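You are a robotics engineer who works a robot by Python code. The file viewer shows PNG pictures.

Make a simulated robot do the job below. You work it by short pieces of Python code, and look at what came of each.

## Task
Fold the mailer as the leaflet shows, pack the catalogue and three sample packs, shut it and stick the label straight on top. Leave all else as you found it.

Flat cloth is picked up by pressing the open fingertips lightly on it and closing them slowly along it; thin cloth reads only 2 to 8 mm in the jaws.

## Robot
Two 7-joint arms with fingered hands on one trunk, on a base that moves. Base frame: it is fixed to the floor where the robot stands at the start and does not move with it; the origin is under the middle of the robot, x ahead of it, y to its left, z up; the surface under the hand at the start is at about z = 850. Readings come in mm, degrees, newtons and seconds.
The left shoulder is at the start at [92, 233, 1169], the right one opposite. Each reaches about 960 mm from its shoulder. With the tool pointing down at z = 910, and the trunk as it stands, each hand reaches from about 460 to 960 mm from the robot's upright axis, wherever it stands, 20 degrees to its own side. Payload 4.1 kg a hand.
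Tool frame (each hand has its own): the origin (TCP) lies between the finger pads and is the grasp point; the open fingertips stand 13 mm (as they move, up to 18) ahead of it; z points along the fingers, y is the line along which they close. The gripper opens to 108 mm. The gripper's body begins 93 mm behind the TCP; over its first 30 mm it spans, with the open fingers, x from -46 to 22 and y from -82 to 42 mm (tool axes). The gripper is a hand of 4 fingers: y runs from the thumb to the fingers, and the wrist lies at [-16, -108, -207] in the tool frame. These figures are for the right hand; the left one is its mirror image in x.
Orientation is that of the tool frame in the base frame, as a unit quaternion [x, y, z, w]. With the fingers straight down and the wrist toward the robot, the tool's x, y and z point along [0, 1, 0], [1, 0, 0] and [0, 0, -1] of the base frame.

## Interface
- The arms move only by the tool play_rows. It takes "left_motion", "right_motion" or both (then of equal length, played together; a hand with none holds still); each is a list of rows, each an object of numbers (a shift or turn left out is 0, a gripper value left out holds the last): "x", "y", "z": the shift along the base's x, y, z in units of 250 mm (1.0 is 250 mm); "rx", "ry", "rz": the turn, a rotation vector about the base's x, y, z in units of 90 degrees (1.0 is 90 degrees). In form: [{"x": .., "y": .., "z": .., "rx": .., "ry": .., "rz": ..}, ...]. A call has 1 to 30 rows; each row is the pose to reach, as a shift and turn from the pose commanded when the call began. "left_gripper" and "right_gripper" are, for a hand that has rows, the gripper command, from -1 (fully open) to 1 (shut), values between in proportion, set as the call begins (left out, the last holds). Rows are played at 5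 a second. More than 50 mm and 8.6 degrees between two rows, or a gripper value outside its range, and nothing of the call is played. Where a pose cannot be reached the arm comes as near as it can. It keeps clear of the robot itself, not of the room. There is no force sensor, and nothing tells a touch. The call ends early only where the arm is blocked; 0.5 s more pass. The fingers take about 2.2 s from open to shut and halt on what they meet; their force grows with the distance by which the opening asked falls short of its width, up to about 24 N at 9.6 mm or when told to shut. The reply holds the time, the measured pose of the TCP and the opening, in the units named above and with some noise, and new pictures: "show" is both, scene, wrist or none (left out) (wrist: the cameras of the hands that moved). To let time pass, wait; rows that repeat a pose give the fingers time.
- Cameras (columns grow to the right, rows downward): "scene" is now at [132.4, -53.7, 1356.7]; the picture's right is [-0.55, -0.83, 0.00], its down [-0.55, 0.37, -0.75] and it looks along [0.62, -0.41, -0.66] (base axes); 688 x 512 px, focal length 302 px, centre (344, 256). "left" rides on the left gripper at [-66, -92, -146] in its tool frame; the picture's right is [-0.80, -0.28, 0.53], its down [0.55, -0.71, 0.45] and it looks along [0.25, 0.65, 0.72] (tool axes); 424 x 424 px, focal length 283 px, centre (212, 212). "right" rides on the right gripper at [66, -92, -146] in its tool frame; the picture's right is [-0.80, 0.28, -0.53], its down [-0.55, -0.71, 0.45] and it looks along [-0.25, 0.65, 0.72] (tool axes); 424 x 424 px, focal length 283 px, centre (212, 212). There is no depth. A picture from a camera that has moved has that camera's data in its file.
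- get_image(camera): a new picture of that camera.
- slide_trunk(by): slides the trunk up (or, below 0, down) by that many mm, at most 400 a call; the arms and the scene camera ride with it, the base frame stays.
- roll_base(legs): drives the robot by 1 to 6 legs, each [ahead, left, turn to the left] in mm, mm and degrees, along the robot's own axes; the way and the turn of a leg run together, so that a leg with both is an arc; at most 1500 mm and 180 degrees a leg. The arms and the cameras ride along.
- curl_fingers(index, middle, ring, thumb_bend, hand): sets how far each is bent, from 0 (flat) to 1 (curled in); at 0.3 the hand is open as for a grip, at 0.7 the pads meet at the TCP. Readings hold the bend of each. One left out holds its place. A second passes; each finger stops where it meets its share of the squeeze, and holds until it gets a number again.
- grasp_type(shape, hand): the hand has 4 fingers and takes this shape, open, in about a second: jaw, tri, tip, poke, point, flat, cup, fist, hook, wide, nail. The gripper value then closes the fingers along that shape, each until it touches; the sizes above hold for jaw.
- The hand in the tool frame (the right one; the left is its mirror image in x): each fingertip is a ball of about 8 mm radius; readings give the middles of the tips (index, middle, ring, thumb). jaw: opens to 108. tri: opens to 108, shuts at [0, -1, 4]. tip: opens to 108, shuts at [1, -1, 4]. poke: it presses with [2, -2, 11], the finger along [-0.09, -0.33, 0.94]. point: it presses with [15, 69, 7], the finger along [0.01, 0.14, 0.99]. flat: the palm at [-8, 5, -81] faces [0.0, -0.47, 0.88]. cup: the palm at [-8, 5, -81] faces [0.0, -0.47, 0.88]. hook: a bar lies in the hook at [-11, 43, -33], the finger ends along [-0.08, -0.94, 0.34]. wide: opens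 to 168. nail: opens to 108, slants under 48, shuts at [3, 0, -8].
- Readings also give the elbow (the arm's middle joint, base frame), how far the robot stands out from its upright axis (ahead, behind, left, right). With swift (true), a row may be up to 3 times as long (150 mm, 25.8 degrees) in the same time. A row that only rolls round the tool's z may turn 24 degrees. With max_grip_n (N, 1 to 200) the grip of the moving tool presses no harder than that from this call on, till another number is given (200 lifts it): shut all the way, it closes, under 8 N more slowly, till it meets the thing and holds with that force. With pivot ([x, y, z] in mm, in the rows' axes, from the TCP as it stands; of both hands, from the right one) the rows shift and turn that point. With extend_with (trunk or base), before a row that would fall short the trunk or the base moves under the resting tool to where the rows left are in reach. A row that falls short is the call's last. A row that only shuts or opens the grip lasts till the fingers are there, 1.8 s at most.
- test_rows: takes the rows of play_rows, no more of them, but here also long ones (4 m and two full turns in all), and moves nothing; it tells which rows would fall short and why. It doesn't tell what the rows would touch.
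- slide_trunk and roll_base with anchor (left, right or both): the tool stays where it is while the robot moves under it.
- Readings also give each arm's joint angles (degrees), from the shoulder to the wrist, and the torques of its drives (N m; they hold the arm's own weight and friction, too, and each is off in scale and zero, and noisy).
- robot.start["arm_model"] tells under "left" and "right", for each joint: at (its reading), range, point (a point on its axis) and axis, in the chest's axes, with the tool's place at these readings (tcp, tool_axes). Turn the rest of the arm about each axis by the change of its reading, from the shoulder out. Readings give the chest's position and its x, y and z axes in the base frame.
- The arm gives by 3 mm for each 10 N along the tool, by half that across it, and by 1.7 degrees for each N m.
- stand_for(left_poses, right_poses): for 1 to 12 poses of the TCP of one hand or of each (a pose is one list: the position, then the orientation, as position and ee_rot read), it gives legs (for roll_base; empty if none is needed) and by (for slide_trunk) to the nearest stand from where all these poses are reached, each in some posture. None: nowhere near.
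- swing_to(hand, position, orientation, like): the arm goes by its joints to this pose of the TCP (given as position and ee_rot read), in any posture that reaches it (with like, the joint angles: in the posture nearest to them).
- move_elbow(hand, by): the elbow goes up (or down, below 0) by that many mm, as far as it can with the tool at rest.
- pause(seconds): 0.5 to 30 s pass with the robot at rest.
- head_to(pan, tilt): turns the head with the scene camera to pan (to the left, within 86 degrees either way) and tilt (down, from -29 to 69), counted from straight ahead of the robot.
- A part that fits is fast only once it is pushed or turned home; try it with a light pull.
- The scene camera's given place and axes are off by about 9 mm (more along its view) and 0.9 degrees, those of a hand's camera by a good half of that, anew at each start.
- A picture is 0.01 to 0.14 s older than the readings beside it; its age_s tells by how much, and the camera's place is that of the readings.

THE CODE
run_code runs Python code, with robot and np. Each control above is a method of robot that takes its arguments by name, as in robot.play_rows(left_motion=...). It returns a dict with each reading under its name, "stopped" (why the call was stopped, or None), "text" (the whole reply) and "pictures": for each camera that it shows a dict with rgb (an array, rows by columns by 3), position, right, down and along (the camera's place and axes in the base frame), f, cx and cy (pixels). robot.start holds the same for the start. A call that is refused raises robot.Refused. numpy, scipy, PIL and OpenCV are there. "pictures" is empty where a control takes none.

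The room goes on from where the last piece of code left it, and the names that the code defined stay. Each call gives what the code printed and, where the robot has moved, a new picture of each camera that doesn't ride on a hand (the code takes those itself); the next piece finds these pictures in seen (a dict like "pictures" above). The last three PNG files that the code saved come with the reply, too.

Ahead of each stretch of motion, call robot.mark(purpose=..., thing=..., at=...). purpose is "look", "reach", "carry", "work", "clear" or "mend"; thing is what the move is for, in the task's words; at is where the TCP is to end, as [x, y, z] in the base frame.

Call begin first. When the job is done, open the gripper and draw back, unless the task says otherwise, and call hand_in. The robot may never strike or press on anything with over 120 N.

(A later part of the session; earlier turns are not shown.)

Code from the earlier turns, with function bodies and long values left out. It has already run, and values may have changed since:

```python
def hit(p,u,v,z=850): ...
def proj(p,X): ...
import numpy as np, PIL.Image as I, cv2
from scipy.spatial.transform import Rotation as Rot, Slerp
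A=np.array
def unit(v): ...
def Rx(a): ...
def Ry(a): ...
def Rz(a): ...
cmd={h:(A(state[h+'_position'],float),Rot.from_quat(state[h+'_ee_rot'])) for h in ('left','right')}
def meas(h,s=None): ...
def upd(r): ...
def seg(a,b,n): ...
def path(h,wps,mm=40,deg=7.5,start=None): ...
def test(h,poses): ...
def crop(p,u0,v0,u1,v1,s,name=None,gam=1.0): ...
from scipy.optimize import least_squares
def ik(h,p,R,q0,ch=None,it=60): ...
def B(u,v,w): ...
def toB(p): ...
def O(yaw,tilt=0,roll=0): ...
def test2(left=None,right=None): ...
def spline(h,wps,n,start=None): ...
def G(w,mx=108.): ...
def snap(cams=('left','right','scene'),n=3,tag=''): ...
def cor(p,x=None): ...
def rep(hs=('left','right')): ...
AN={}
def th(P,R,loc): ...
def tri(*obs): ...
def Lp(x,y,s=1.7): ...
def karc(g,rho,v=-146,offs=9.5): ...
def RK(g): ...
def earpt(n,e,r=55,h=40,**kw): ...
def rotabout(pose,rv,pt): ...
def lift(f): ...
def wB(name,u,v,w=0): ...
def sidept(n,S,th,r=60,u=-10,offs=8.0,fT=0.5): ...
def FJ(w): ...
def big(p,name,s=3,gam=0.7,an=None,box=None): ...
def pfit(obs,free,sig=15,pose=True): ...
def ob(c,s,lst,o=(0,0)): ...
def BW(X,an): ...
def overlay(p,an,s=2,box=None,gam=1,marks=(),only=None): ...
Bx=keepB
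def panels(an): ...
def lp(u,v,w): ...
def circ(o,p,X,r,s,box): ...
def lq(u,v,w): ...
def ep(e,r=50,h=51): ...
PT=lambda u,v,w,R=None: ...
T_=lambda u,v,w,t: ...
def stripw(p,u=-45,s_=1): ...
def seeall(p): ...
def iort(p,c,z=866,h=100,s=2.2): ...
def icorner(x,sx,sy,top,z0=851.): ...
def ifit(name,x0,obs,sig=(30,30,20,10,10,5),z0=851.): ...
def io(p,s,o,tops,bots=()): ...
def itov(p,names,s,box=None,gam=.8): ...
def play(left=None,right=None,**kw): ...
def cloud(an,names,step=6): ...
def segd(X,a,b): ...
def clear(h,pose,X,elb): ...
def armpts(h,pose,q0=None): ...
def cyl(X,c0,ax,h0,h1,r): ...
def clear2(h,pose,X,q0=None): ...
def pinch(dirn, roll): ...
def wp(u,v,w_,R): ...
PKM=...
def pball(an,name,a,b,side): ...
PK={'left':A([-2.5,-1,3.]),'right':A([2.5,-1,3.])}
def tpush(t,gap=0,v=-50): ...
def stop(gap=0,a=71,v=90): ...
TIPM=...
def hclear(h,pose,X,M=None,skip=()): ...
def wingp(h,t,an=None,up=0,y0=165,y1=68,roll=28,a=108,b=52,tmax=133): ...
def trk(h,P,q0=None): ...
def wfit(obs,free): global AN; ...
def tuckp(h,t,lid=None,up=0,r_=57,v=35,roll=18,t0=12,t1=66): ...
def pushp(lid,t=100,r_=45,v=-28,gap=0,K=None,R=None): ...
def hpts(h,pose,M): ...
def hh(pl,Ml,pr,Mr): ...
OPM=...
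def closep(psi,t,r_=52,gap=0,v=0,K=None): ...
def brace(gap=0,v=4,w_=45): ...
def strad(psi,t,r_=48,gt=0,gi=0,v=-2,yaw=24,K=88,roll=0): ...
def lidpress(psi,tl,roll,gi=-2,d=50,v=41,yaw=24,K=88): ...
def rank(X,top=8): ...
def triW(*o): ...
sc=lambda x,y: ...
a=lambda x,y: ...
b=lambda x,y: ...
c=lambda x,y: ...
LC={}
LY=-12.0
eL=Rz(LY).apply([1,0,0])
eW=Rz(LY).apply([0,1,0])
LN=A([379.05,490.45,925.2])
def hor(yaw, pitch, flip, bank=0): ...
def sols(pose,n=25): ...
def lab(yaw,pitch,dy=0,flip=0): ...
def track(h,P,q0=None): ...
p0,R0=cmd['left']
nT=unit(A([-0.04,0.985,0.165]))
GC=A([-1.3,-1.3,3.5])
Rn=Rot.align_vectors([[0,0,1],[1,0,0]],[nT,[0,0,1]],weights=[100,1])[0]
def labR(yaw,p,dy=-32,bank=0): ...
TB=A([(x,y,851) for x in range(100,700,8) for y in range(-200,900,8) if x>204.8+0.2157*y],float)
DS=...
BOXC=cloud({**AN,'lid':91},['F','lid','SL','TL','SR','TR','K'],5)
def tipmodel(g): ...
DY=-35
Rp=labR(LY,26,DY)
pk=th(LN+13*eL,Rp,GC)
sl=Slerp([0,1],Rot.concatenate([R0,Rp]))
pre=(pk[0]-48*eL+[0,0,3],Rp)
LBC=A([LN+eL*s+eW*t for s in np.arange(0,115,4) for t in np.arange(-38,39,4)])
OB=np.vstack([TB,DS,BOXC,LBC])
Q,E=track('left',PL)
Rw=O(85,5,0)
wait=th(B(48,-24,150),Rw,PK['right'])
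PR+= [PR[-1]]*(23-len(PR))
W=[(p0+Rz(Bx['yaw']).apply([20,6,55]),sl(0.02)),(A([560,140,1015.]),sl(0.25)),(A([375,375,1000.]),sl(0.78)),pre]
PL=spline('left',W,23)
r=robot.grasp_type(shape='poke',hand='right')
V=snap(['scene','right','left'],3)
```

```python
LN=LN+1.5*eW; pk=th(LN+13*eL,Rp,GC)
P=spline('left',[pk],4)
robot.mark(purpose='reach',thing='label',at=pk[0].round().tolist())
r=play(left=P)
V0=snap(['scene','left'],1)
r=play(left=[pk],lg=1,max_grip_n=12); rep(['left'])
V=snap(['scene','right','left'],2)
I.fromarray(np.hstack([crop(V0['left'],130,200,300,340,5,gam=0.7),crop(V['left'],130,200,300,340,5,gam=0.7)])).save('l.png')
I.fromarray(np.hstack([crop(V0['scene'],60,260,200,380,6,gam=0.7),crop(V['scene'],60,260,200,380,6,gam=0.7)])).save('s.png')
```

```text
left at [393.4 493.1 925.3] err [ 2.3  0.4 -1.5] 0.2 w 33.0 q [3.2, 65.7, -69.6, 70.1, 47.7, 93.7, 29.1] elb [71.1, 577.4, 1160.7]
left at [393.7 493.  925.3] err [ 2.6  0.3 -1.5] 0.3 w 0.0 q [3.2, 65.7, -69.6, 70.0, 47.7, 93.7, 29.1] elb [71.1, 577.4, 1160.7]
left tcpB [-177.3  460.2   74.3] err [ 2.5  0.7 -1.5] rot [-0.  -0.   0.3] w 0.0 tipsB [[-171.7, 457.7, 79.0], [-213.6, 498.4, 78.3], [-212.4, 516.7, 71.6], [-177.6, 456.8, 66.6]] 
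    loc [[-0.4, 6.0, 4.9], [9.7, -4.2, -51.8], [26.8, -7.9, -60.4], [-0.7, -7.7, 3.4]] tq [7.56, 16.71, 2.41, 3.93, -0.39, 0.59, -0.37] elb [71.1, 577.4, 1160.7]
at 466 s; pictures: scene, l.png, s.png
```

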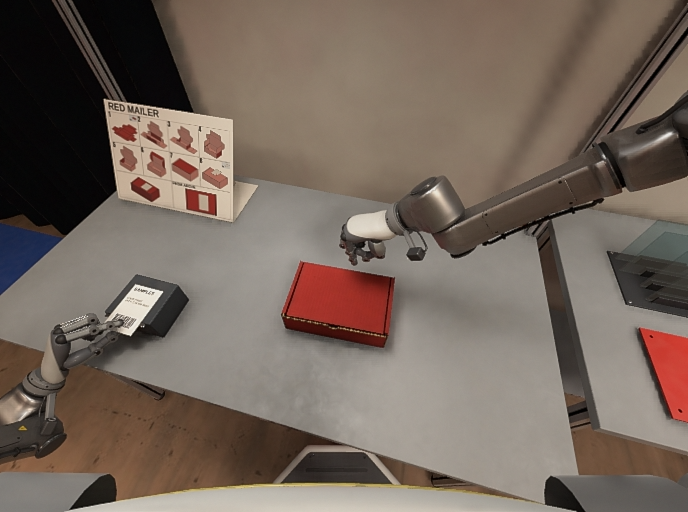

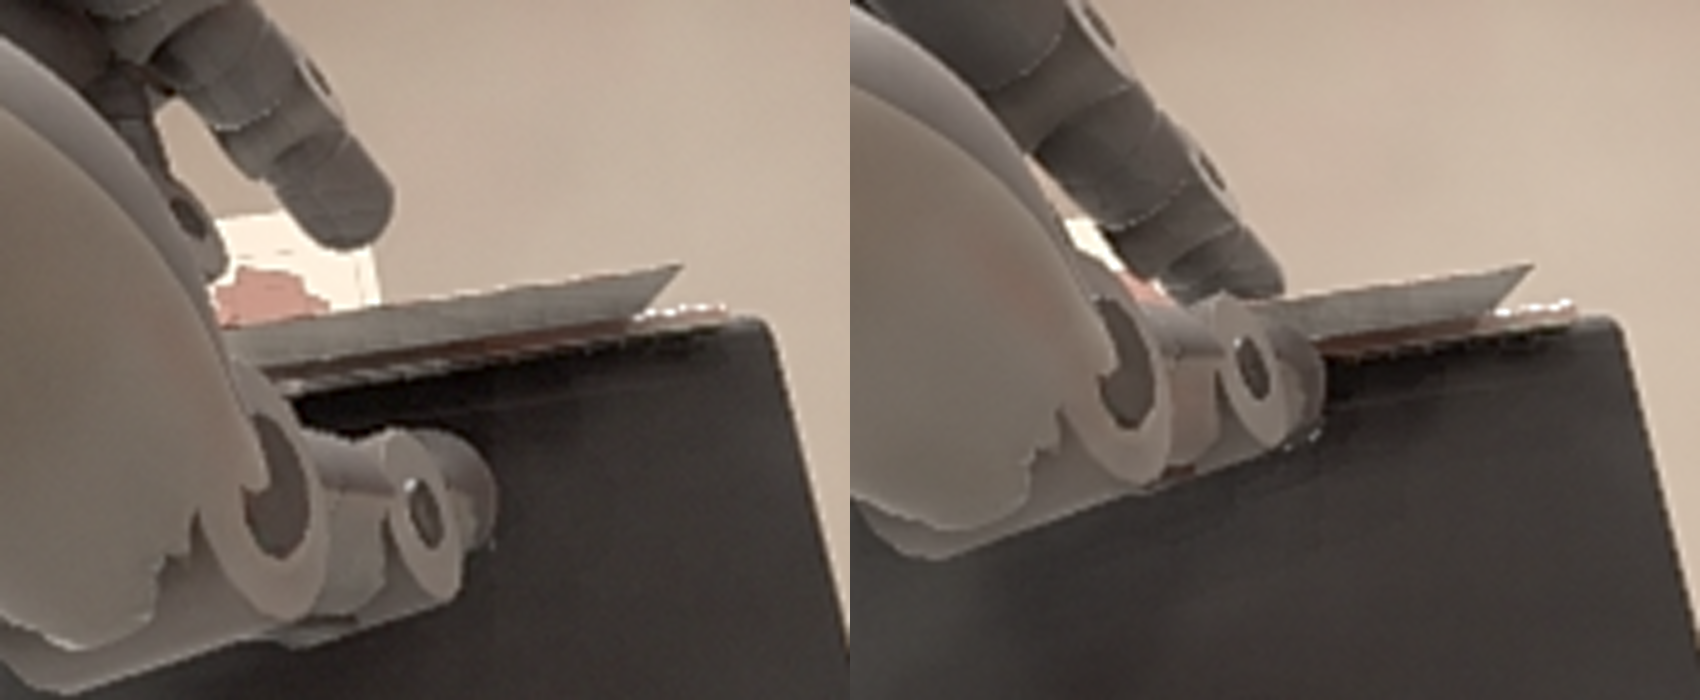

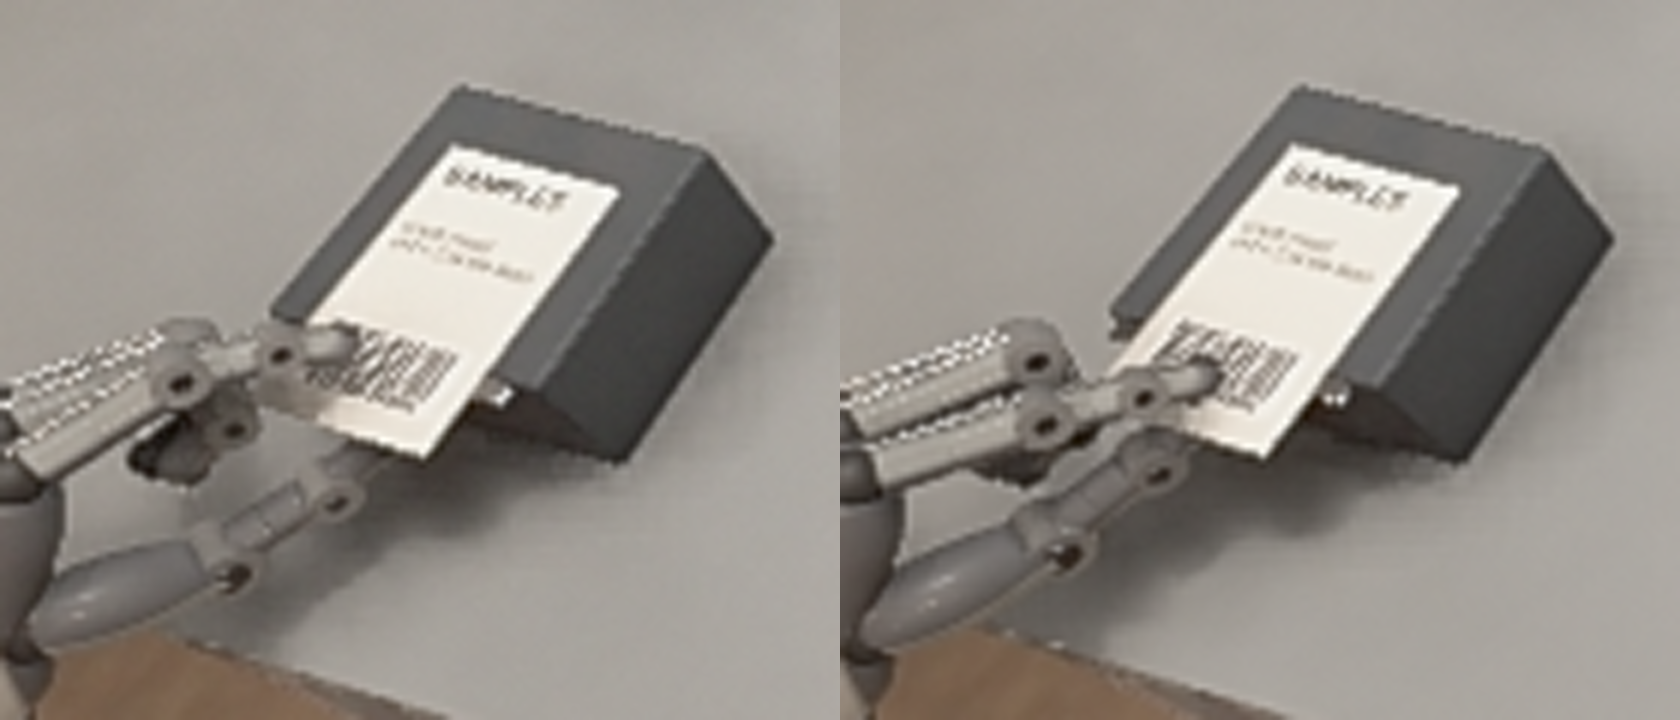

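```python
arc=lambda a,L=99:(pk[0]+eL*L*(1-np.cos(np.radians(a)))+[0,0,L*np.sin(np.radians(a))],Rp)
P=[arc(a) for a in (2,5,9,13,16)]
robot.mark(purpose='work',thing='label',at=P[-1][0].round().tolist())
r=play(left=P); rep(['left'])
V=snap(['scene','right','left'],2)
I.fromarray(crop(V['left'],130,180,330,380,5,gam=0.7)).save('l.png')
I.fromarray(np.hstack([crop(V['scene'],60,260,200,380,6,gam=0.7),crop(V['right'],80,0,220,120,6,gam=0.7)])).save('s.png')
```

```text
left at [395.1 493.5 954. ] err [ 0.3  1.6 -0.1] 0.3 w 0.0 q [2.2, 70.1, -67.9, 76.9, 48.4, 91.1, 28.0] elb [67.1, 586.2, 1190.6]
left tcpB [-176.   460.9  103. ] err [ 0.   1.6 -0.1] rot [-0.  -0.   0.3] w 0.0 tipsB [[-173.6, 456.5, 107.6], [-221.8, 505.8, 110.8], [-218.4, 524.3, 104.9], [-177.0, 458.0, 97.1]] 
    loc [[-3.6, 4.6, 3.5], [8.8, -3.0, -63.9], [27.0, -5.3, -71.1], [-1.2, -6.2, 2.2]] tq [9.4, 16.97, 3.33, 3.91, -0.3, 1.16, -0.26] elb [67.1, 586.2, 1190.6]
at 468 s; pictures: scene, l.png, s.png
```

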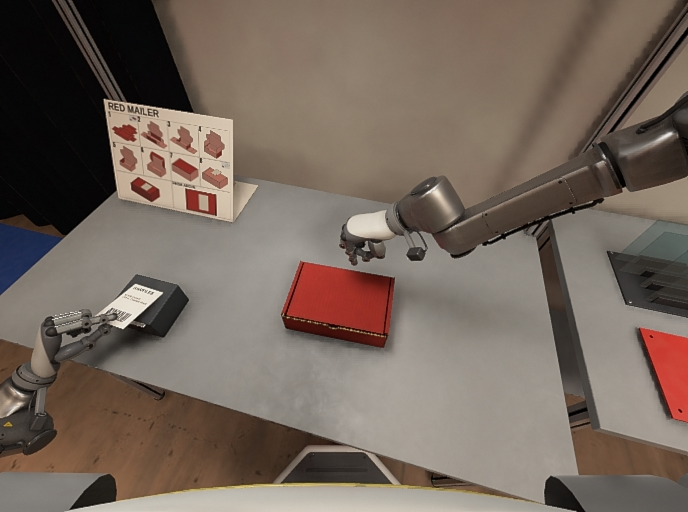

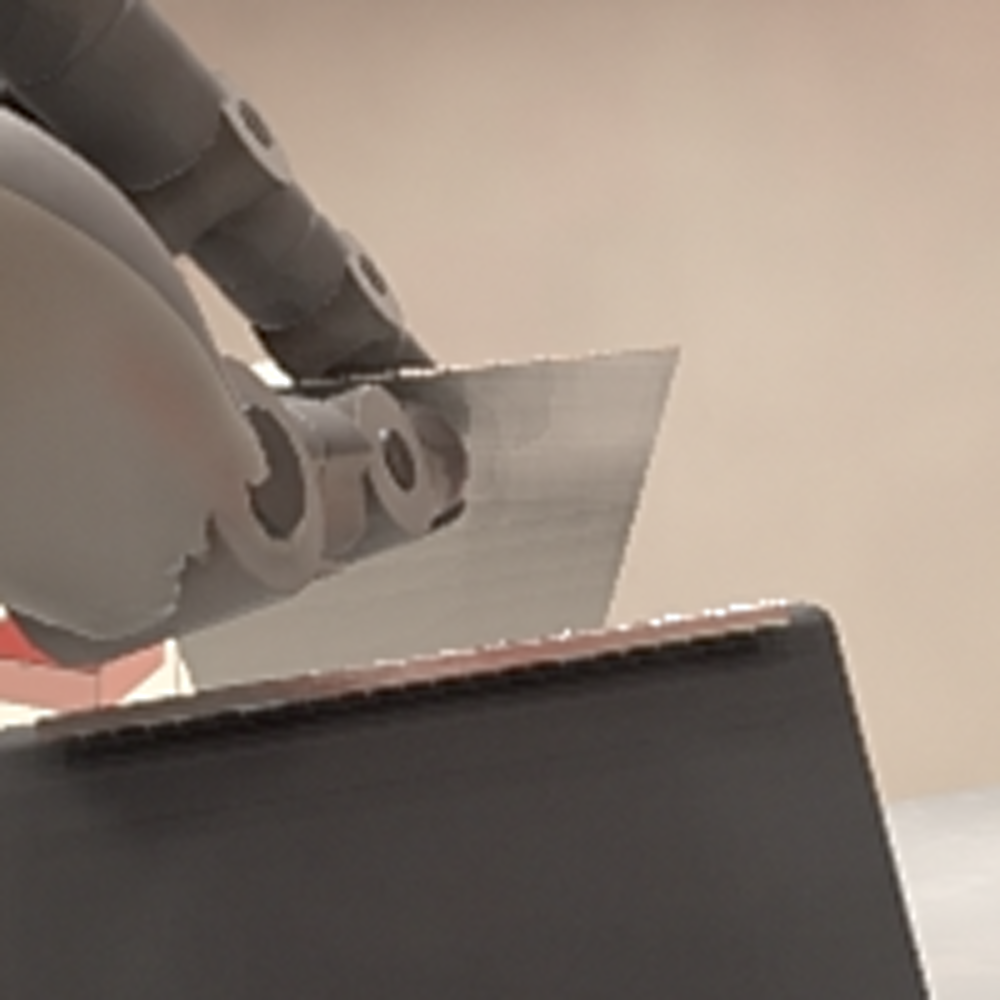

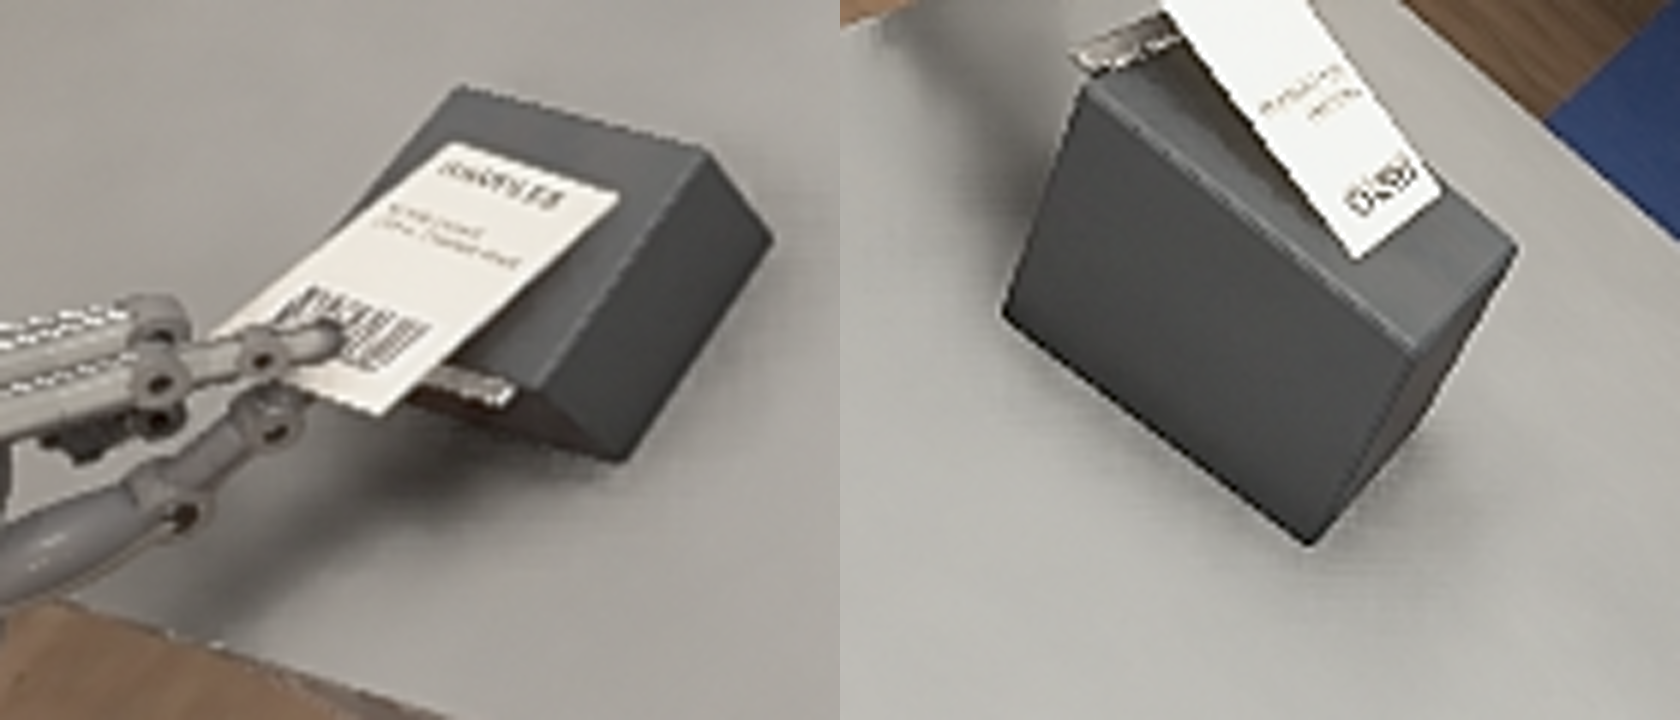

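```python
Rl=labR(Bx['yaw'],30,DY)
hov=th(B(-31,-20,160),Rl,GC)
s2=Slerp([0,1],Rot.concatenate([Rp,Rl]))
W=[(arc(16)[0]+[5,-8,42],Rp),(A([412,400,1018.]),s2(0.2)),(A([445,150,1016.]),s2(0.75)),hov]
P=spline('left',W,19)
Q,E=track('left',P)
RHc=A([cmd['right'][0]+cmd['right'][1].apply(A(c_)) for c_,_ in PKM.values()])
for l,q in zip(P,Q): print(l[0].round(),hclear('left',l,OB,TIPM),min(clear2('left',l,OB,q)[0].values()),hclear('left',l,RHc,TIPM),q.round().astype(int).tolist())
print(test('left',P))
```

```text
[397. 490. 974.] ('tip_', 16) 61 ('idip', 519) [2, 73, -67, 82, 49, 89, 27]
[399. 485. 993.] ('tb', 28) 73 ('idip', 511) [1, 76, -66, 86, 50, 87, 26]
[ 402.  471. 1008.] ('tb', 38) 78 ('idip', 494) [1, 78, -65, 92, 51, 85, 24]
[ 406.  446. 1016.] ('tb', 43) 76 ('idip', 469) [1, 79, -65, 97, 52, 81, 20]
[ 410.  414. 1018.] ('tb', 46) 71 ('idip', 436) [1, 79, -64, 103, 53, 77, 16]
[ 415.  378. 1018.] ('tb2', 49) 64 ('idip', 401) [1, 78, -64, 108, 54, 73, 11]
[ 419.  343. 1018.] ('th', 56) 58 ('idip', 367) [1, 76, -64, 112, 55, 69, 6]
[ 424.  309. 1018.] ('pc', 61) 59 ('idip', 333) [2, 73, -63, 116, 57, 64, 2]
[ 429.  275. 1018.] ('pc', 73) 57 ('idip', 300) [2, 71, -63, 119, 59, 60, -3]
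[ 434.  242. 1017.] ('pc', 92) 54 ('idip', 268) [3, 68, -63, 121, 62, 56, -8]
[ 438.  210. 1017.] ('tip_', 93) 52 ('idip', 238) [3, 64, -62, 123, 64, 52, -13]
[ 442.  179. 1017.] ('tip_', 72) 51 ('idip', 209) [4, 60, -62, 125, 67, 49, -19]
[ 445.  148. 1016.] ('tip_', 58) 51 ('idip', 181) [4, 56, -61, 126, 70, 46, -24]
[ 448.  118. 1015.] ('tb', 47) 51 ('idip', 155) [5, 52, -61, 126, 73, 43, -30]
[ 451.   90. 1015.] ('tb', 44) 51 ('idip', 131) [5, 48, -61, 126, 76, 41, -35]
[ 453.   63. 1014.] ('tb', 41) 52 ('idip', 111) [6, 45, -61, 126, 79, 39, -40]
[ 455.   39. 1014.] ('tb', 40) 53 ('idip', 95) [6, 41, -61, 126, 82, 37, -44]
[ 457.   17. 1013.] ('tb', 39) 54 ('idip', 83) [7, 38, -61, 125, 84, 36, -48]
[ 4.580e+02 -1.000e+00  1.013e+03] ('tb', 39) 54 ('idip', 76) [7, 35, -61, 124, 86, 36, -51]
every row is in reach
left fingertips at the last pose, as now bent (base frame): [[461.0, -6.0, 1017.0], [419.0, 49.0, 1024.0], [424.0, 67.0, 1018.0], [457.0, -4.0, 1007.0]]
at 468 s; pictures: scene
```

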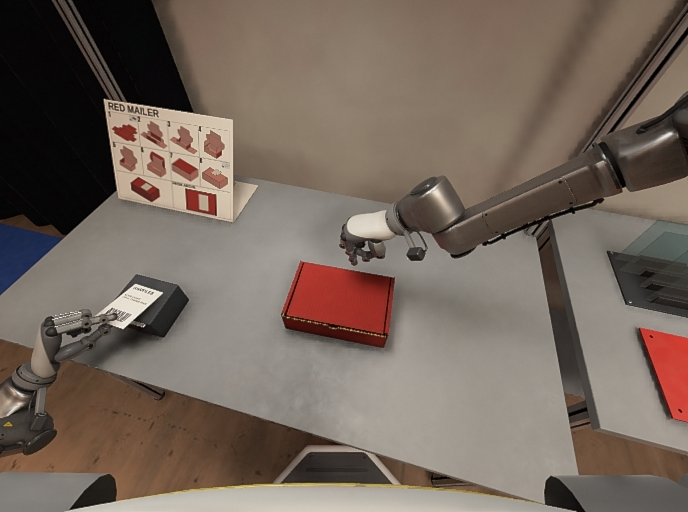

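```python
robot.mark(purpose='carry',thing='label',at=hov[0].round().tolist())
r=play(left=P[:10]); rep(['left'])
V=snap(['scene','right','left'],2)
I.fromarray(crop(V['left'],130,180,330,400,4,gam=0.7)).save('l.png')
I.fromarray(crop(V['scene'],130,260,290,380,7,gam=0.7)).save('s.png')
I.fromarray(crop(V['right'],0,0,424,424,2,gam=0.7)).save('r.png')
```

```text
left at [ 433.7  243.6 1015.5] err [ 0.2  1.5 -2. ] 0.2 w 0.0 q [3.1, 68.1, -63.5, 121.3, 61.6, 57.1, -8.4] elb [72.1, 581.9, 1179.9]
left tcpB [-97.  220.7 164.5] err [-0.1  1.5 -2. ] rot [ 0.1 -0.   0.1] w 0.0 tipsB [[-93.2, 217.6, 168.3], [-143.4, 264.5, 174.2], [-140.6, 283.1, 168.2], [-98.4, 217.5, 157.5]] 
    loc [[-1.8, 4.5, 3.8], [8.8, -3.0, -63.9], [27.0, -5.3, -71.1], [-1.2, -7.4, 2.4]] tq [10.61, 11.79, 3.85, 7.92, -1.31, 0.99, -0.23] elb [72.1, 581.9, 1179.9]
at 470 s; pictures: scene, l.png, s.png, r.png
```

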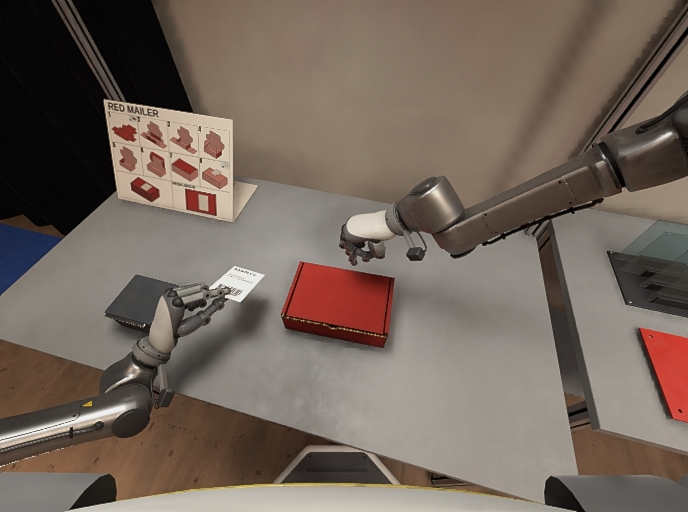

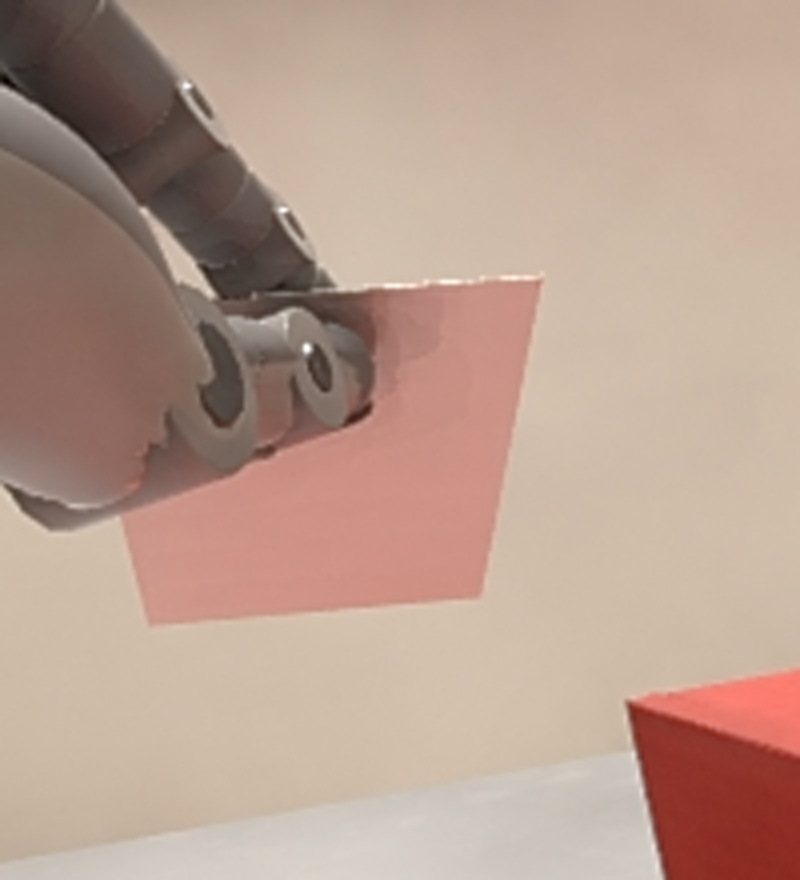

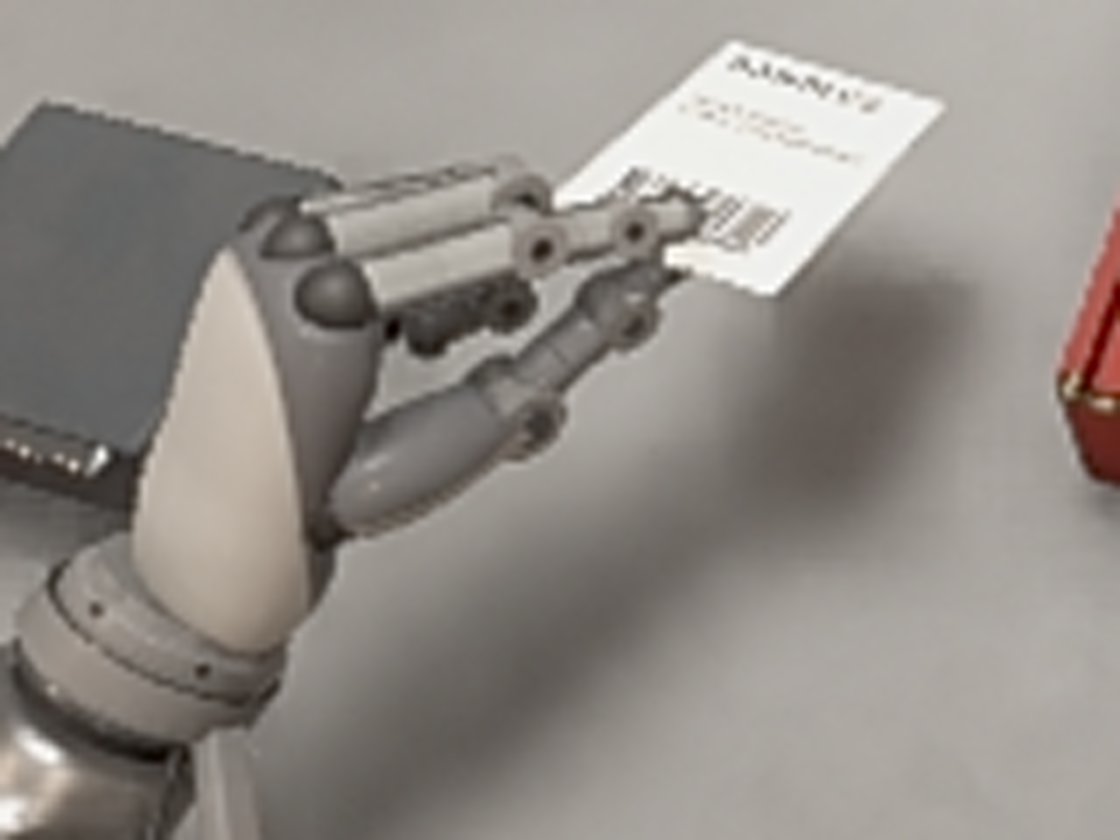

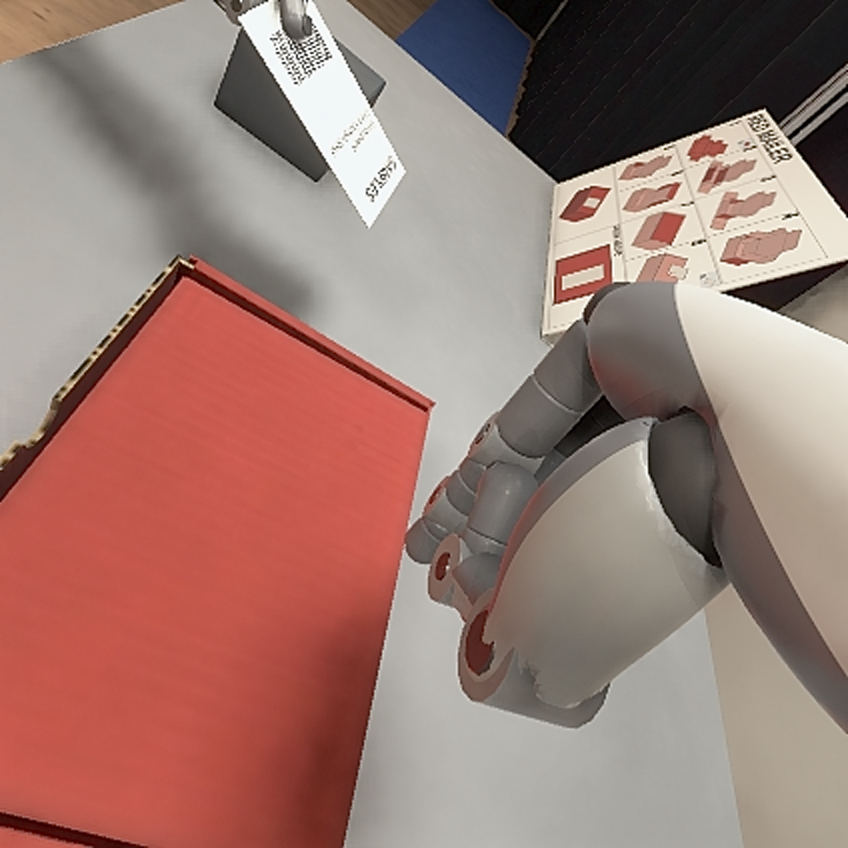

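```python
LL,LW=114.3,76.2
LCN=dict(nr=[-LL/2,-LW/2,0],nl=[-LL/2,LW/2,0],fl=[LL/2,LW/2,0],fr=[LL/2,-LW/2,0])
def lR(x): return Rz(Bx['yaw']+x[3])*Ry(x[4])*Rx(x[5])
def lfit(obs,x0):
    def res(x): return np.concatenate([proj(cor(V[c]),B(*x[:3])+lR(x).apply(LCN[k]))-A(px) for c,k,px in obs])
    s=least_squares(res,x0,loss='soft_l1'); x=s.x
    print('label centre',x[:3].round(1),'yaw,pitch,bank',x[3:].round(1),'res',np.linalg.norm(s.fun.reshape(-1,2),axis=1).round(1))
    print({k:toB(B(*x[:3])+lR(x).apply(v)).round(1).tolist() for k,v in LCN.items()})
    return x
q=lambda o,s,x,y:(o[0]+x/s,o[1]+y/s)
obs=[('left','nr',q((130,180),4,544,275)),('left','fr',q((130,180),4,482,598)),('left','fl',q((130,180),4,149,626)),
('scene','nr',q((130,260),7,770,298)),('scene','fr',q((130,260),7,947,103)),('scene','fl',q((130,260),7,733,39)),
('right','nr',q((0,0),2,238,17)),('right','fr',q((0,0),2,370,228)),('right','fl',q((0,0),2,407,171))]
x=lfit(obs,[-60,220,140,0,26,0])
def inhand(x):
    p,R=meas('left'); return R.inv().apply(B(*x[:3])-p),R.inv()*lR(x)
IH=inhand(x); print(IH[0].round(1),'grip in label',IH[1].inv().apply(GC-IH[0]).round(1))
```

```text
label centre [-56.1 216.1 145.7] yaw,pitch,bank [-1.3 26.5  5. ] res [0.4 0.7 1.2 0.8 0.2 0.5 0.1 1.1 1.5]
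{'nr': [-109.6, 179.4, 168.1], 'nl': [-104.9, 255.2, 174.1], 'fl': [-2.6, 252.8, 123.2], 'fr': [-7.3, 177.0, 117.2]}
[22.7 -2.8 39. ] grip in label [-42.8   0.3  -2.1]
at 470 s; pictures: none, as the robot has not moved
```

```python
def lidw(u): return 79.6-(77.3-u)*np.tan(np.radians(1.8))
def handfor(far,pitch,IH,yaw=0,bank=0):
    Rlab=lR([0,0,0,yaw,pitch,bank]); c=B(*far)-Rlab.apply([LL/2,0,0]); R=Rlab*IH[1].inv(); return (c-R.apply(IH[0]),R)
BOXC=cloud({**AN,'lid':91.8},['F','lid','SL','TL','SR','TR','K'],4)+[0,0,1.5]
for pit in (34,38,42):
    h0=handfor((58,-20,lidw(58)),pit,IH); Q,E=track('left',path('left',[h0],25,5))
    for a_ in (pit,22,18,15):
        g=B(58-100*np.cos(np.radians(a_)),-20,lidw(58)+100*np.sin(np.radians(a_))); ps=th(g,h0[1],GC)
        print(pit,a_,toB(g).round(1),hclear('left',ps,BOXC,tipmodel(0)),hclear('left',ps,BOXC,tipmodel(10)),clear2('left',ps,np.vstack([TB,BOXC]),Q[-1])[0],ik('left',*ps,Q[-1])[0].round().astype(int).tolist())
```

```text
34 34 [-24.9 -20.  134.9] ('tb', 17) ('tb', 16) {'hous': 112, 'wr': 44, 'fore': 117, 'palm': 47, 'cam': 103} [7, 34, -61, 122, 91, 39, -51]
34 22 [-34.7 -20.  116.5] ('tb', 2) ('tb', 1) {'hous': 92, 'wr': 24, 'fore': 96, 'palm': 37, 'cam': 85} [6, 33, -63, 120, 86, 41, -47]
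34 18 [-37.1 -20.  109.9] ('tb', -1) ('tb', 0) {'hous': 84, 'wr': 17, 'fore': 88, 'palm': 32, 'cam': 78} [6, 33, -64, 119, 85, 41, -45]
34 15 [-38.6 -20.  104.9] ('tb', 0) ('tip_', -2) {'hous': 79, 'wr': 12, 'fore': 83, 'palm': 29, 'cam': 73} [5, 33, -64, 118, 83, 41, -44]
38 38 [-20.8 -20.  140.6] ('tb', 26) ('tb', 25) {'hous': 138, 'wr': 68, 'fore': 138, 'palm': 56, 'cam': 113} [9, 35, -61, 125, 104, 39, -58]
38 22 [-34.7 -20.  116.5] ('tb', 5) ('tb', 5) {'hous': 113, 'wr': 43, 'fore': 115, 'palm': 41, 'cam': 97} [7, 34, -62, 122, 96, 39, -53]
38 18 [-37.1 -20.  109.9] ('tb', 2) ('tb', 2) {'hous': 106, 'wr': 36, 'fore': 107, 'palm': 36, 'cam': 91} [6, 34, -62, 121, 94, 39, -52]
38 15 [-38.6 -20.  104.9] ('tb', 1) ('tip_', 0) {'hous': 100, 'wr': 30, 'fore': 102, 'palm': 32, 'cam': 86} [6, 34, -63, 121, 93, 39, -51]
42 42 [-16.3 -20.  145.9] ('tb', 35) ('tb', 35) {'hous': 145, 'wr': 91, 'fore': 145, 'palm': 65, 'cam': 118} [13, 37, -61, 127, 115, 42, -64]
42 22 [-34.7 -20.  116.5] ('tb', 9) ('tb', 9) {'hous': 132, 'wr': 62, 'fore': 132, 'palm': 45, 'cam': 110} [8, 36, -62, 125, 107, 40, -59]
42 18 [-37.1 -20.  109.9] ('tb', 5) ('tb', 5) {'hous': 126, 'wr': 56, 'fore': 125, 'palm': 40, 'cam': 103} [8, 36, -62, 124, 105, 40, -58]
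42 15 [-38.6 -20.  104.9] ('tb', 4) ('tip_', 2) {'hous': 121, 'wr': 51, 'fore': 119, 'palm': 36, 'cam': 98} [7, 35, -62, 123, 103, 40, -57]
at 470 s; pictures: none, as the robot has not moved
```

```python
hov=handfor((58,-20,100),40,IH)
P=spline('left',[hov],10)
for l in P: print(toB(l[0]).round(),min(toB(l[0]+l[1].apply(IH[0]+IH[1].apply(v)))[2] for v in LCN.values()).round(),hclear('left',l,RHc,TIPM),hclear('left',l,BOXC,TIPM))
t=test('left',P); print(t.split('\n')[0])
assert t.startswith('every')
robot.mark(purpose='carry',thing='label',at=hov[0].round().tolist())
r=play(left=P); rep()
V=snap(['scene','right','left'],3)
p,R=meas('left'); Cs=[p+R.apply(IH[0]+IH[1].apply(v)) for v in LCN.values()]
I.fromarray(overlay(V['left'],{**AN,'lid':91.8},4,box=(110,180,360,424),gam=0.7,marks=Cs,only=['lid','F'])).save('l.png')
I.fromarray(overlay(V['scene'],{**AN,'lid':91.8},8,box=(270,240,410,360),gam=0.7,marks=Cs,only=['lid','F'])).save('s.png')
I.fromarray(overlay(V['right'],{**AN,'lid':91.8},3,box=(0,100,300,424),gam=0.7,marks=Cs,only=['lid','F'])).save('r.png')
```

```text
[-92. 203. 166.] 118.0 ('idip', 252) ('tip_', 104)
[-85. 182. 166.] 116.0 ('idip', 231) ('tip_', 88)
[-77. 157. 166.] 114.0 ('idip', 207) ('tip_', 71)
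[-68. 130. 166.] 112.0 ('idip', 181) ('tip_', 59)
[-59. 101. 165.] 109.0 ('idip', 153) ('tb', 51)
[-50.  73. 165.] 107.0 ('idip', 127) ('tb', 49)
[-41.  45. 165.] 105.0 ('idip', 103) ('tb', 47)
[-33.  21. 165.] 103.0 ('idip', 84) ('tb', 47)
[-27.   0. 165.] 101.0 ('idip', 69) ('tb', 48)
[-21. -16. 164.] 100.0 ('idip', 61) ('tb', 50)
every row is in reach
left at [ 471.1   -2.8 1013.4] err [ 1.7 -0.1 -2. ] 0.2 w 0.0 q [12.6, 37.6, -61.1, 129.5, 113.2, 42.9, -63.9] elb [147.8, 449.6, 1037.1]
left tcpB [-19.7 -16.2 162.4] err [ 1.7  0.2 -2. ] rot [-0.2 -0.1  0.2] w 0.0 tipsB [[-15.0, -18.8, 165.4], [-66.0, 25.2, 180.0], [-66.3, 43.3, 172.3], [-22.6, -19.6, 157.0]] 
    loc [[-1.8, 4.5, 3.8], [8.8, -3.0, -63.9], [27.0, -5.3, -71.1], [-1.3, -6.7, 1.7]] tq [13.21, 1.71, 3.56, 9.72, -1.06, -0.06, -0.32] elb [147.8, 449.6, 1037.1]
right tcpB [ 50.3 -24.9 153.1] err [-0.3 -1.4  0. ] rot [-0.  -0.2 -0.4] w 0.0 tipsB [[47.3, -23.6, 149.3], [59.4, -33.4, 203.5], [75.5, -39.9, 212.3], [43.5, -31.4, 196.9]] 
    loc [[3.1, 0.6, 3.9], [-10.0, -3.2, -50.8], [-26.7, -7.4, -60.0], [6.0, -3.3, -44.3]] tq [20.57, 8.56, 7.75, 2.18, -0.3, 0.06, -0.05] elb [435.2, -408.1, 1400.6]
at 474 s; pictures: scene, l.png, s.png, r.png
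```

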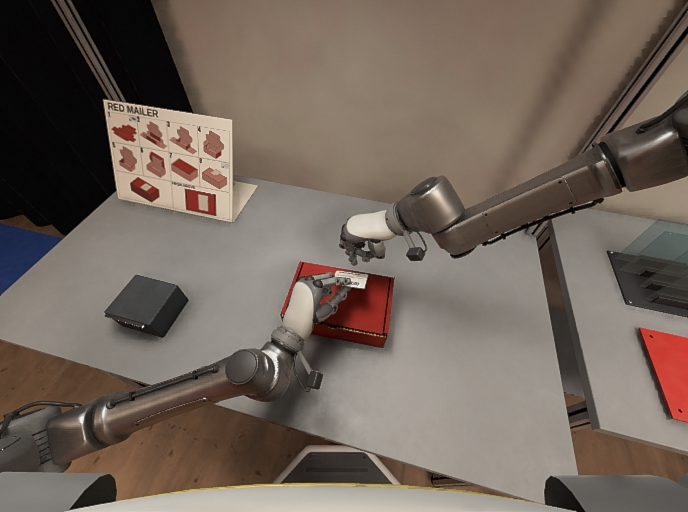

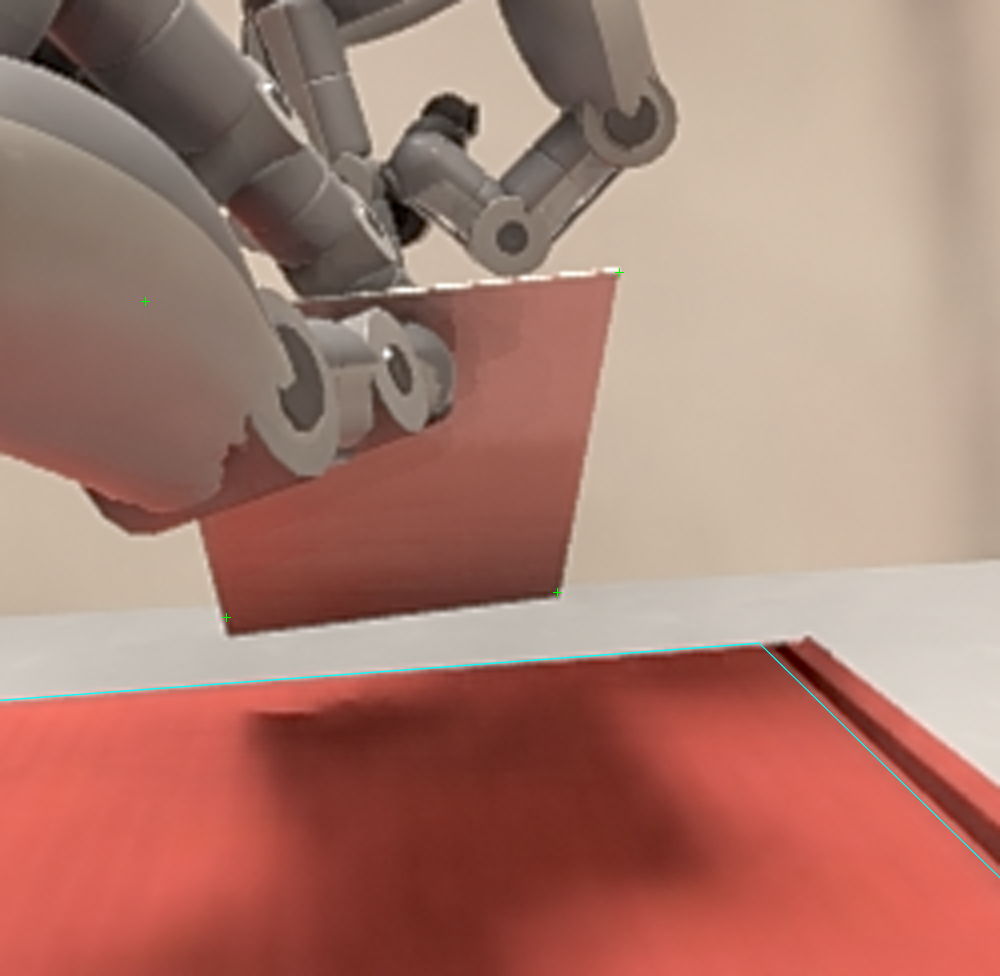

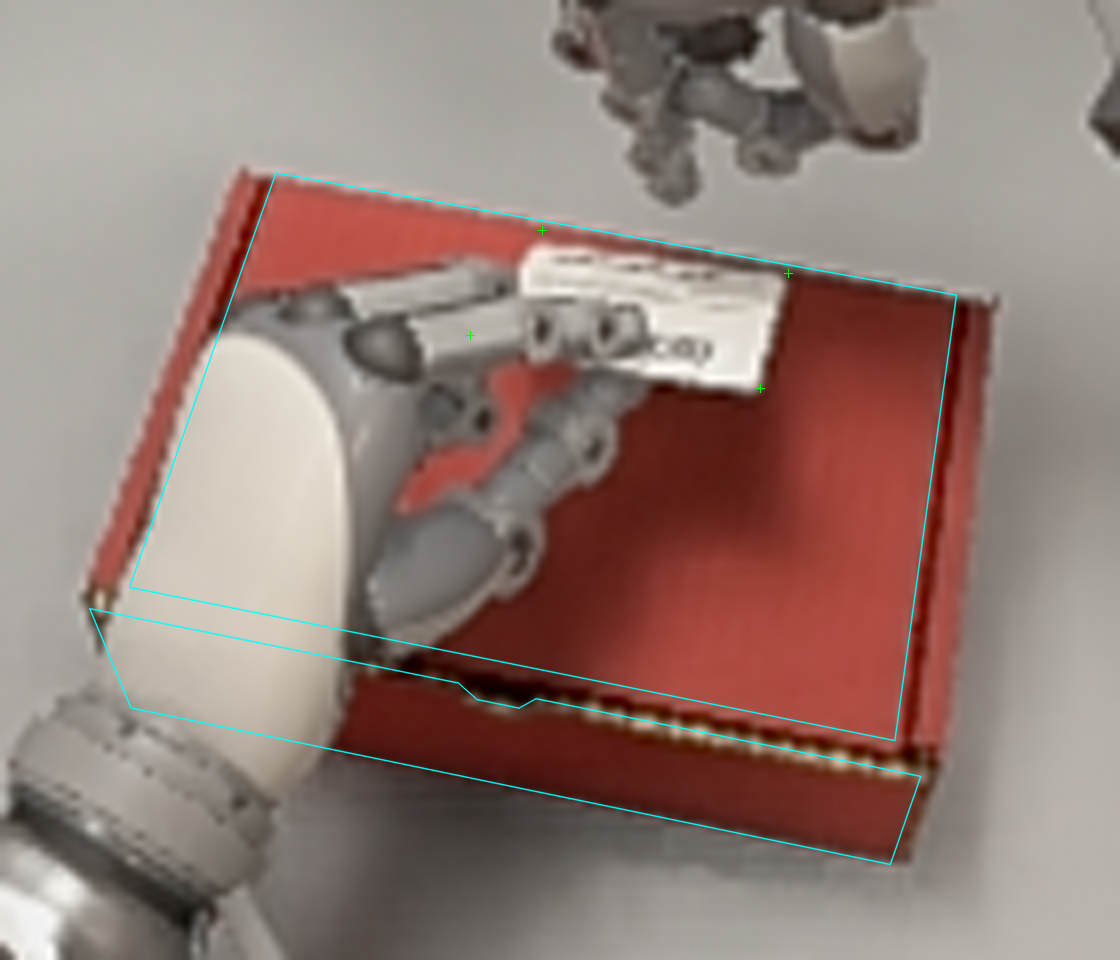

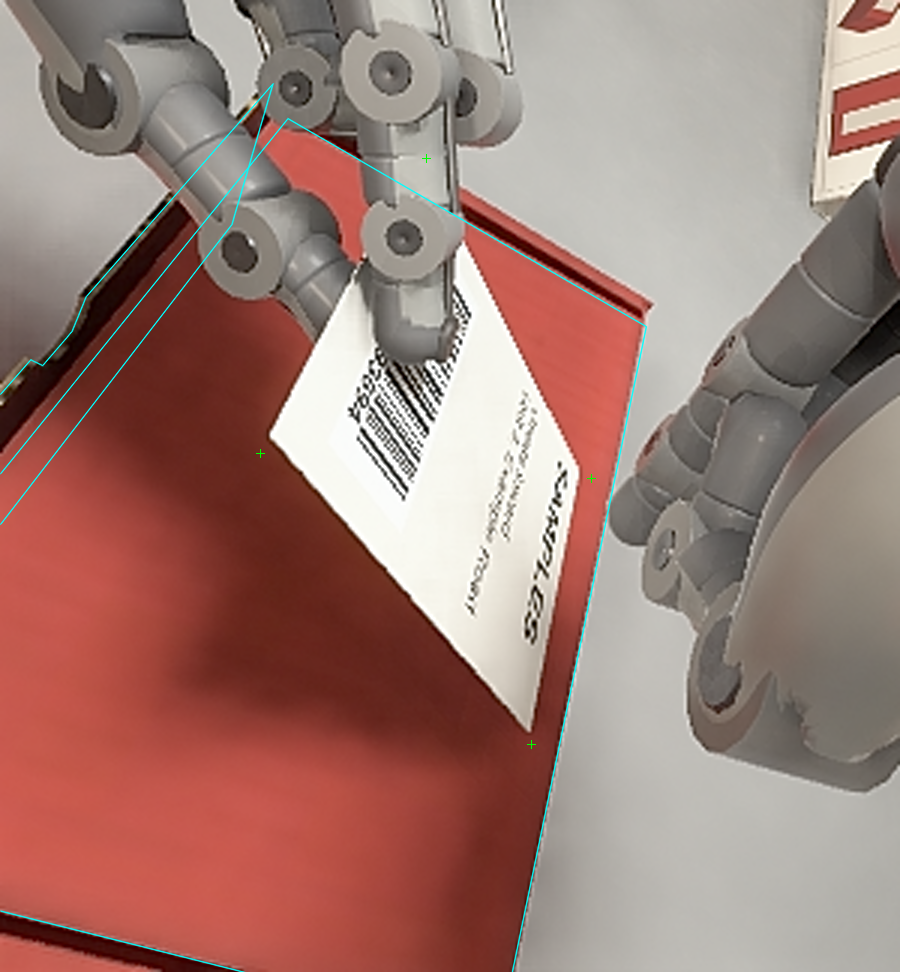

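```python
obs=[('left','nr',q((110,180),4,620,268)),('left','fr',q((110,180),4,561,597)),('left','fl',q((110,180),4,228,636)),
('scene','nr',q((270,240),8,757,393)),('scene','fr',q((270,240),8,785,280)),('scene','fl',q((270,240),8,530,243)),
('right','nr',q((0,100),3,269,436)),('right','fr',q((0,100),3,529,732)),('right','fl',q((0,100),3,580,469))]
x=lfit(obs,[15,-20,135,0,40,0])
IH=inhand(x); print(IH[0].round(1),'grip in label',IH[1].inv().apply(GC-IH[0]).round(1))
# box edges as seen by the same cameras
for nm,c,px in [('back-left lid corner',V['right'],q((0,100),3,645,322)),('back edge near',V['right'],q((0,100),3,512,972)),('right lid edge',V['right'],q((0,100),3,0,911)),('right lid edge',V['right'],q((0,100),3,235,970)),('left cam back edge',V['left'],q((110,180),4,0,703)),('left cam back corner',V['left'],q((110,180),4,765,643)),('scene BL',V['scene'],q((270,240),8,273,174)),('scene BR',V['scene'],q((270,240),8,958,298)),('scene FR',V['scene'],q((270,240),8,895,745))]:
    print(nm,toB(hit(cor(c),*px,851+(75 if 'FR' in nm else 79))).round(1))
```

```text
label centre [ 14.1 -17.9 134.2] yaw,pitch,bank [-0.1 40.9 -2.5] res [3.2 2.4 2.7 1.1 0.5 0.5 1.1 1.1 1.1]
{'nr': [-28.1, -55.9, 172.9], 'nl': [-30.2, 20.2, 170.4], 'fl': [56.2, 20.1, 95.5], 'fr': [58.3, -56.1, 98.0]}
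[23.8 -4.  36.8] grip in label [-41.8  -1.5  -1.2]
back-left lid corner [ 75.7 110.2  79. ]
back edge near [ 76.7 -98.2  79. ]
right lid edge [ -25.6 -109.7   79. ]
right lid edge [  17.6 -109.6   79. ]
left cam back edge [72.3 73.2 79. ]
left cam back corner [  73.8 -109.8   79. ]
scene BL [ 75.9 110.   79. ]
scene BR [  75.6 -110.    79. ]
scene FR [ -72.3 -109.7   75. ]
at 474 s; pictures: none, as the robot has not moved
```

```python
h0=handfor((58,-20,lidw(58)+0.5),40,IH); Lg=LL/2+41.8
gl=h0[1].inv().apply(B(58-Lg*np.cos(np.radians(40)),-21.5,lidw(58)+0.5+Lg*np.sin(np.radians(40)))-h0[0])
off=np.zeros(3)
arc2=lambda a:th(B(58-Lg*np.cos(np.radians(a)),-21.5,lidw(58)+0.5+Lg*np.sin(np.radians(a)))+off,h0[1],gl)
PL=seg(cmd['left'],h0,3)+[arc2(a) for a in (37,33,29,25,22,20.5)]
pin=lambda w_,u=49:th(B(u,-20,w_),Rw,A([3.1,0.6,3.9]))
PR=spline('right',[pin(100)],len(PL))
print([hclear('left',l,BOXC,TIPM) for l in PL]); test2(PL,PR)
robot.mark(purpose='carry',thing='label',at=PL[-1][0].round().tolist())
r=play(left=PL,right=PR); rep()
V=snap(['scene','right','left'],3)
Rlab=lR([0,0,0,0,20.5,0]); Cs=[B(58,-20,lidw(58))+Rlab.apply(A(v)-[LL/2,0,0]) for v in LCN.values()]
I.fromarray(overlay(V['left'],None,4,box=(110,180,360,424),gam=0.7,marks=Cs)).save('l.png')
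I.fromarray(overlay(V['scene'],None,8,box=(270,240,410,360),gam=0.7,marks=Cs)).save('s.png')
I.fromarray(overlay(V['right'],None,3,box=(0,100,300,424),gam=0.7,marks=Cs)).save('r.png')
```

```text
[('tb', 43), ('tb', 36), ('tb', 30), ('tb', 25), ('tb', 19), ('tb', 14), ('tb', 9), ('tb', 6), ('tb', 4)]
every row is in reach
left fingertips at the last pose, as now bent (base frame): [[458.0, -6.0, 969.0], [416.0, 47.0, 984.0], [419.0, 65.0, 977.0], [451.0, -5.0, 960.0]]
right fingertips at the last pose, as now bent (base frame): [[539.0, -17.0, 951.0], [549.0, -30.0, 1005.0], [564.0, -38.0, 1013.0], [534.0, -25.0, 998.0]]
left at [453.9  -2.8 966.4] err [ 0.  -0.8  0.4] 0.4 w 0.0 q [8.6, 36.2, -63.9, 123.3, 99.1, 40.3, -54.9] elb [117.9, 437.1, 1027.4]
right at [542.2 -20.6 953.3] err [ 1.2 -1.1 -1.5] 0.3 w 0.0 q [81.7, 48.0, -118.6, 107.9, 8.6, -6.9, 71.4] elb [434.8, -406.8, 1351.4]
left tcpB [-36.7 -19.  115.4] err [ 0.2 -0.7  0.4] rot [-0.3 -0.   0.1] w 0.0 tipsB [[-32.1, -21.8, 118.4], [-82.3, 23.0, 133.3], [-81.9, 41.4, 126.2], [-39.0, -23.1, 108.0]] 
    loc [[-1.8, 4.5, 3.8], [8.8, -3.0, -63.9], [27.0, -5.3, -71.1], [-0.9, -8.1, 3.3]] tq [12.35, 2.14, 2.81, 10.26, -0.88, 0.2, -0.38] elb [117.9, 437.1, 1027.4]
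right tcpB [ 53.4 -22.1 102.3] err [ 1.4 -0.9 -1.5] rot [-0.  -0.2 -0.3] w 0.0 tipsB [[50.4, -20.9, 98.5], [62.5, -30.6, 152.7], [78.6, -37.1, 161.5], [46.6, -28.7, 146.1]] 
    loc [[3.1, 0.6, 3.9], [-10.0, -3.2, -50.8], [-26.7, -7.4, -60.0], [6.0, -3.3, -44.3]] tq [20.55, 9.06, 8.68, 2.74, -0.34, 0.22, -0.1] elb [434.8, -406.8, 1351.4]
at 476 s; pictures: scene, l.png, s.png, r.png
```

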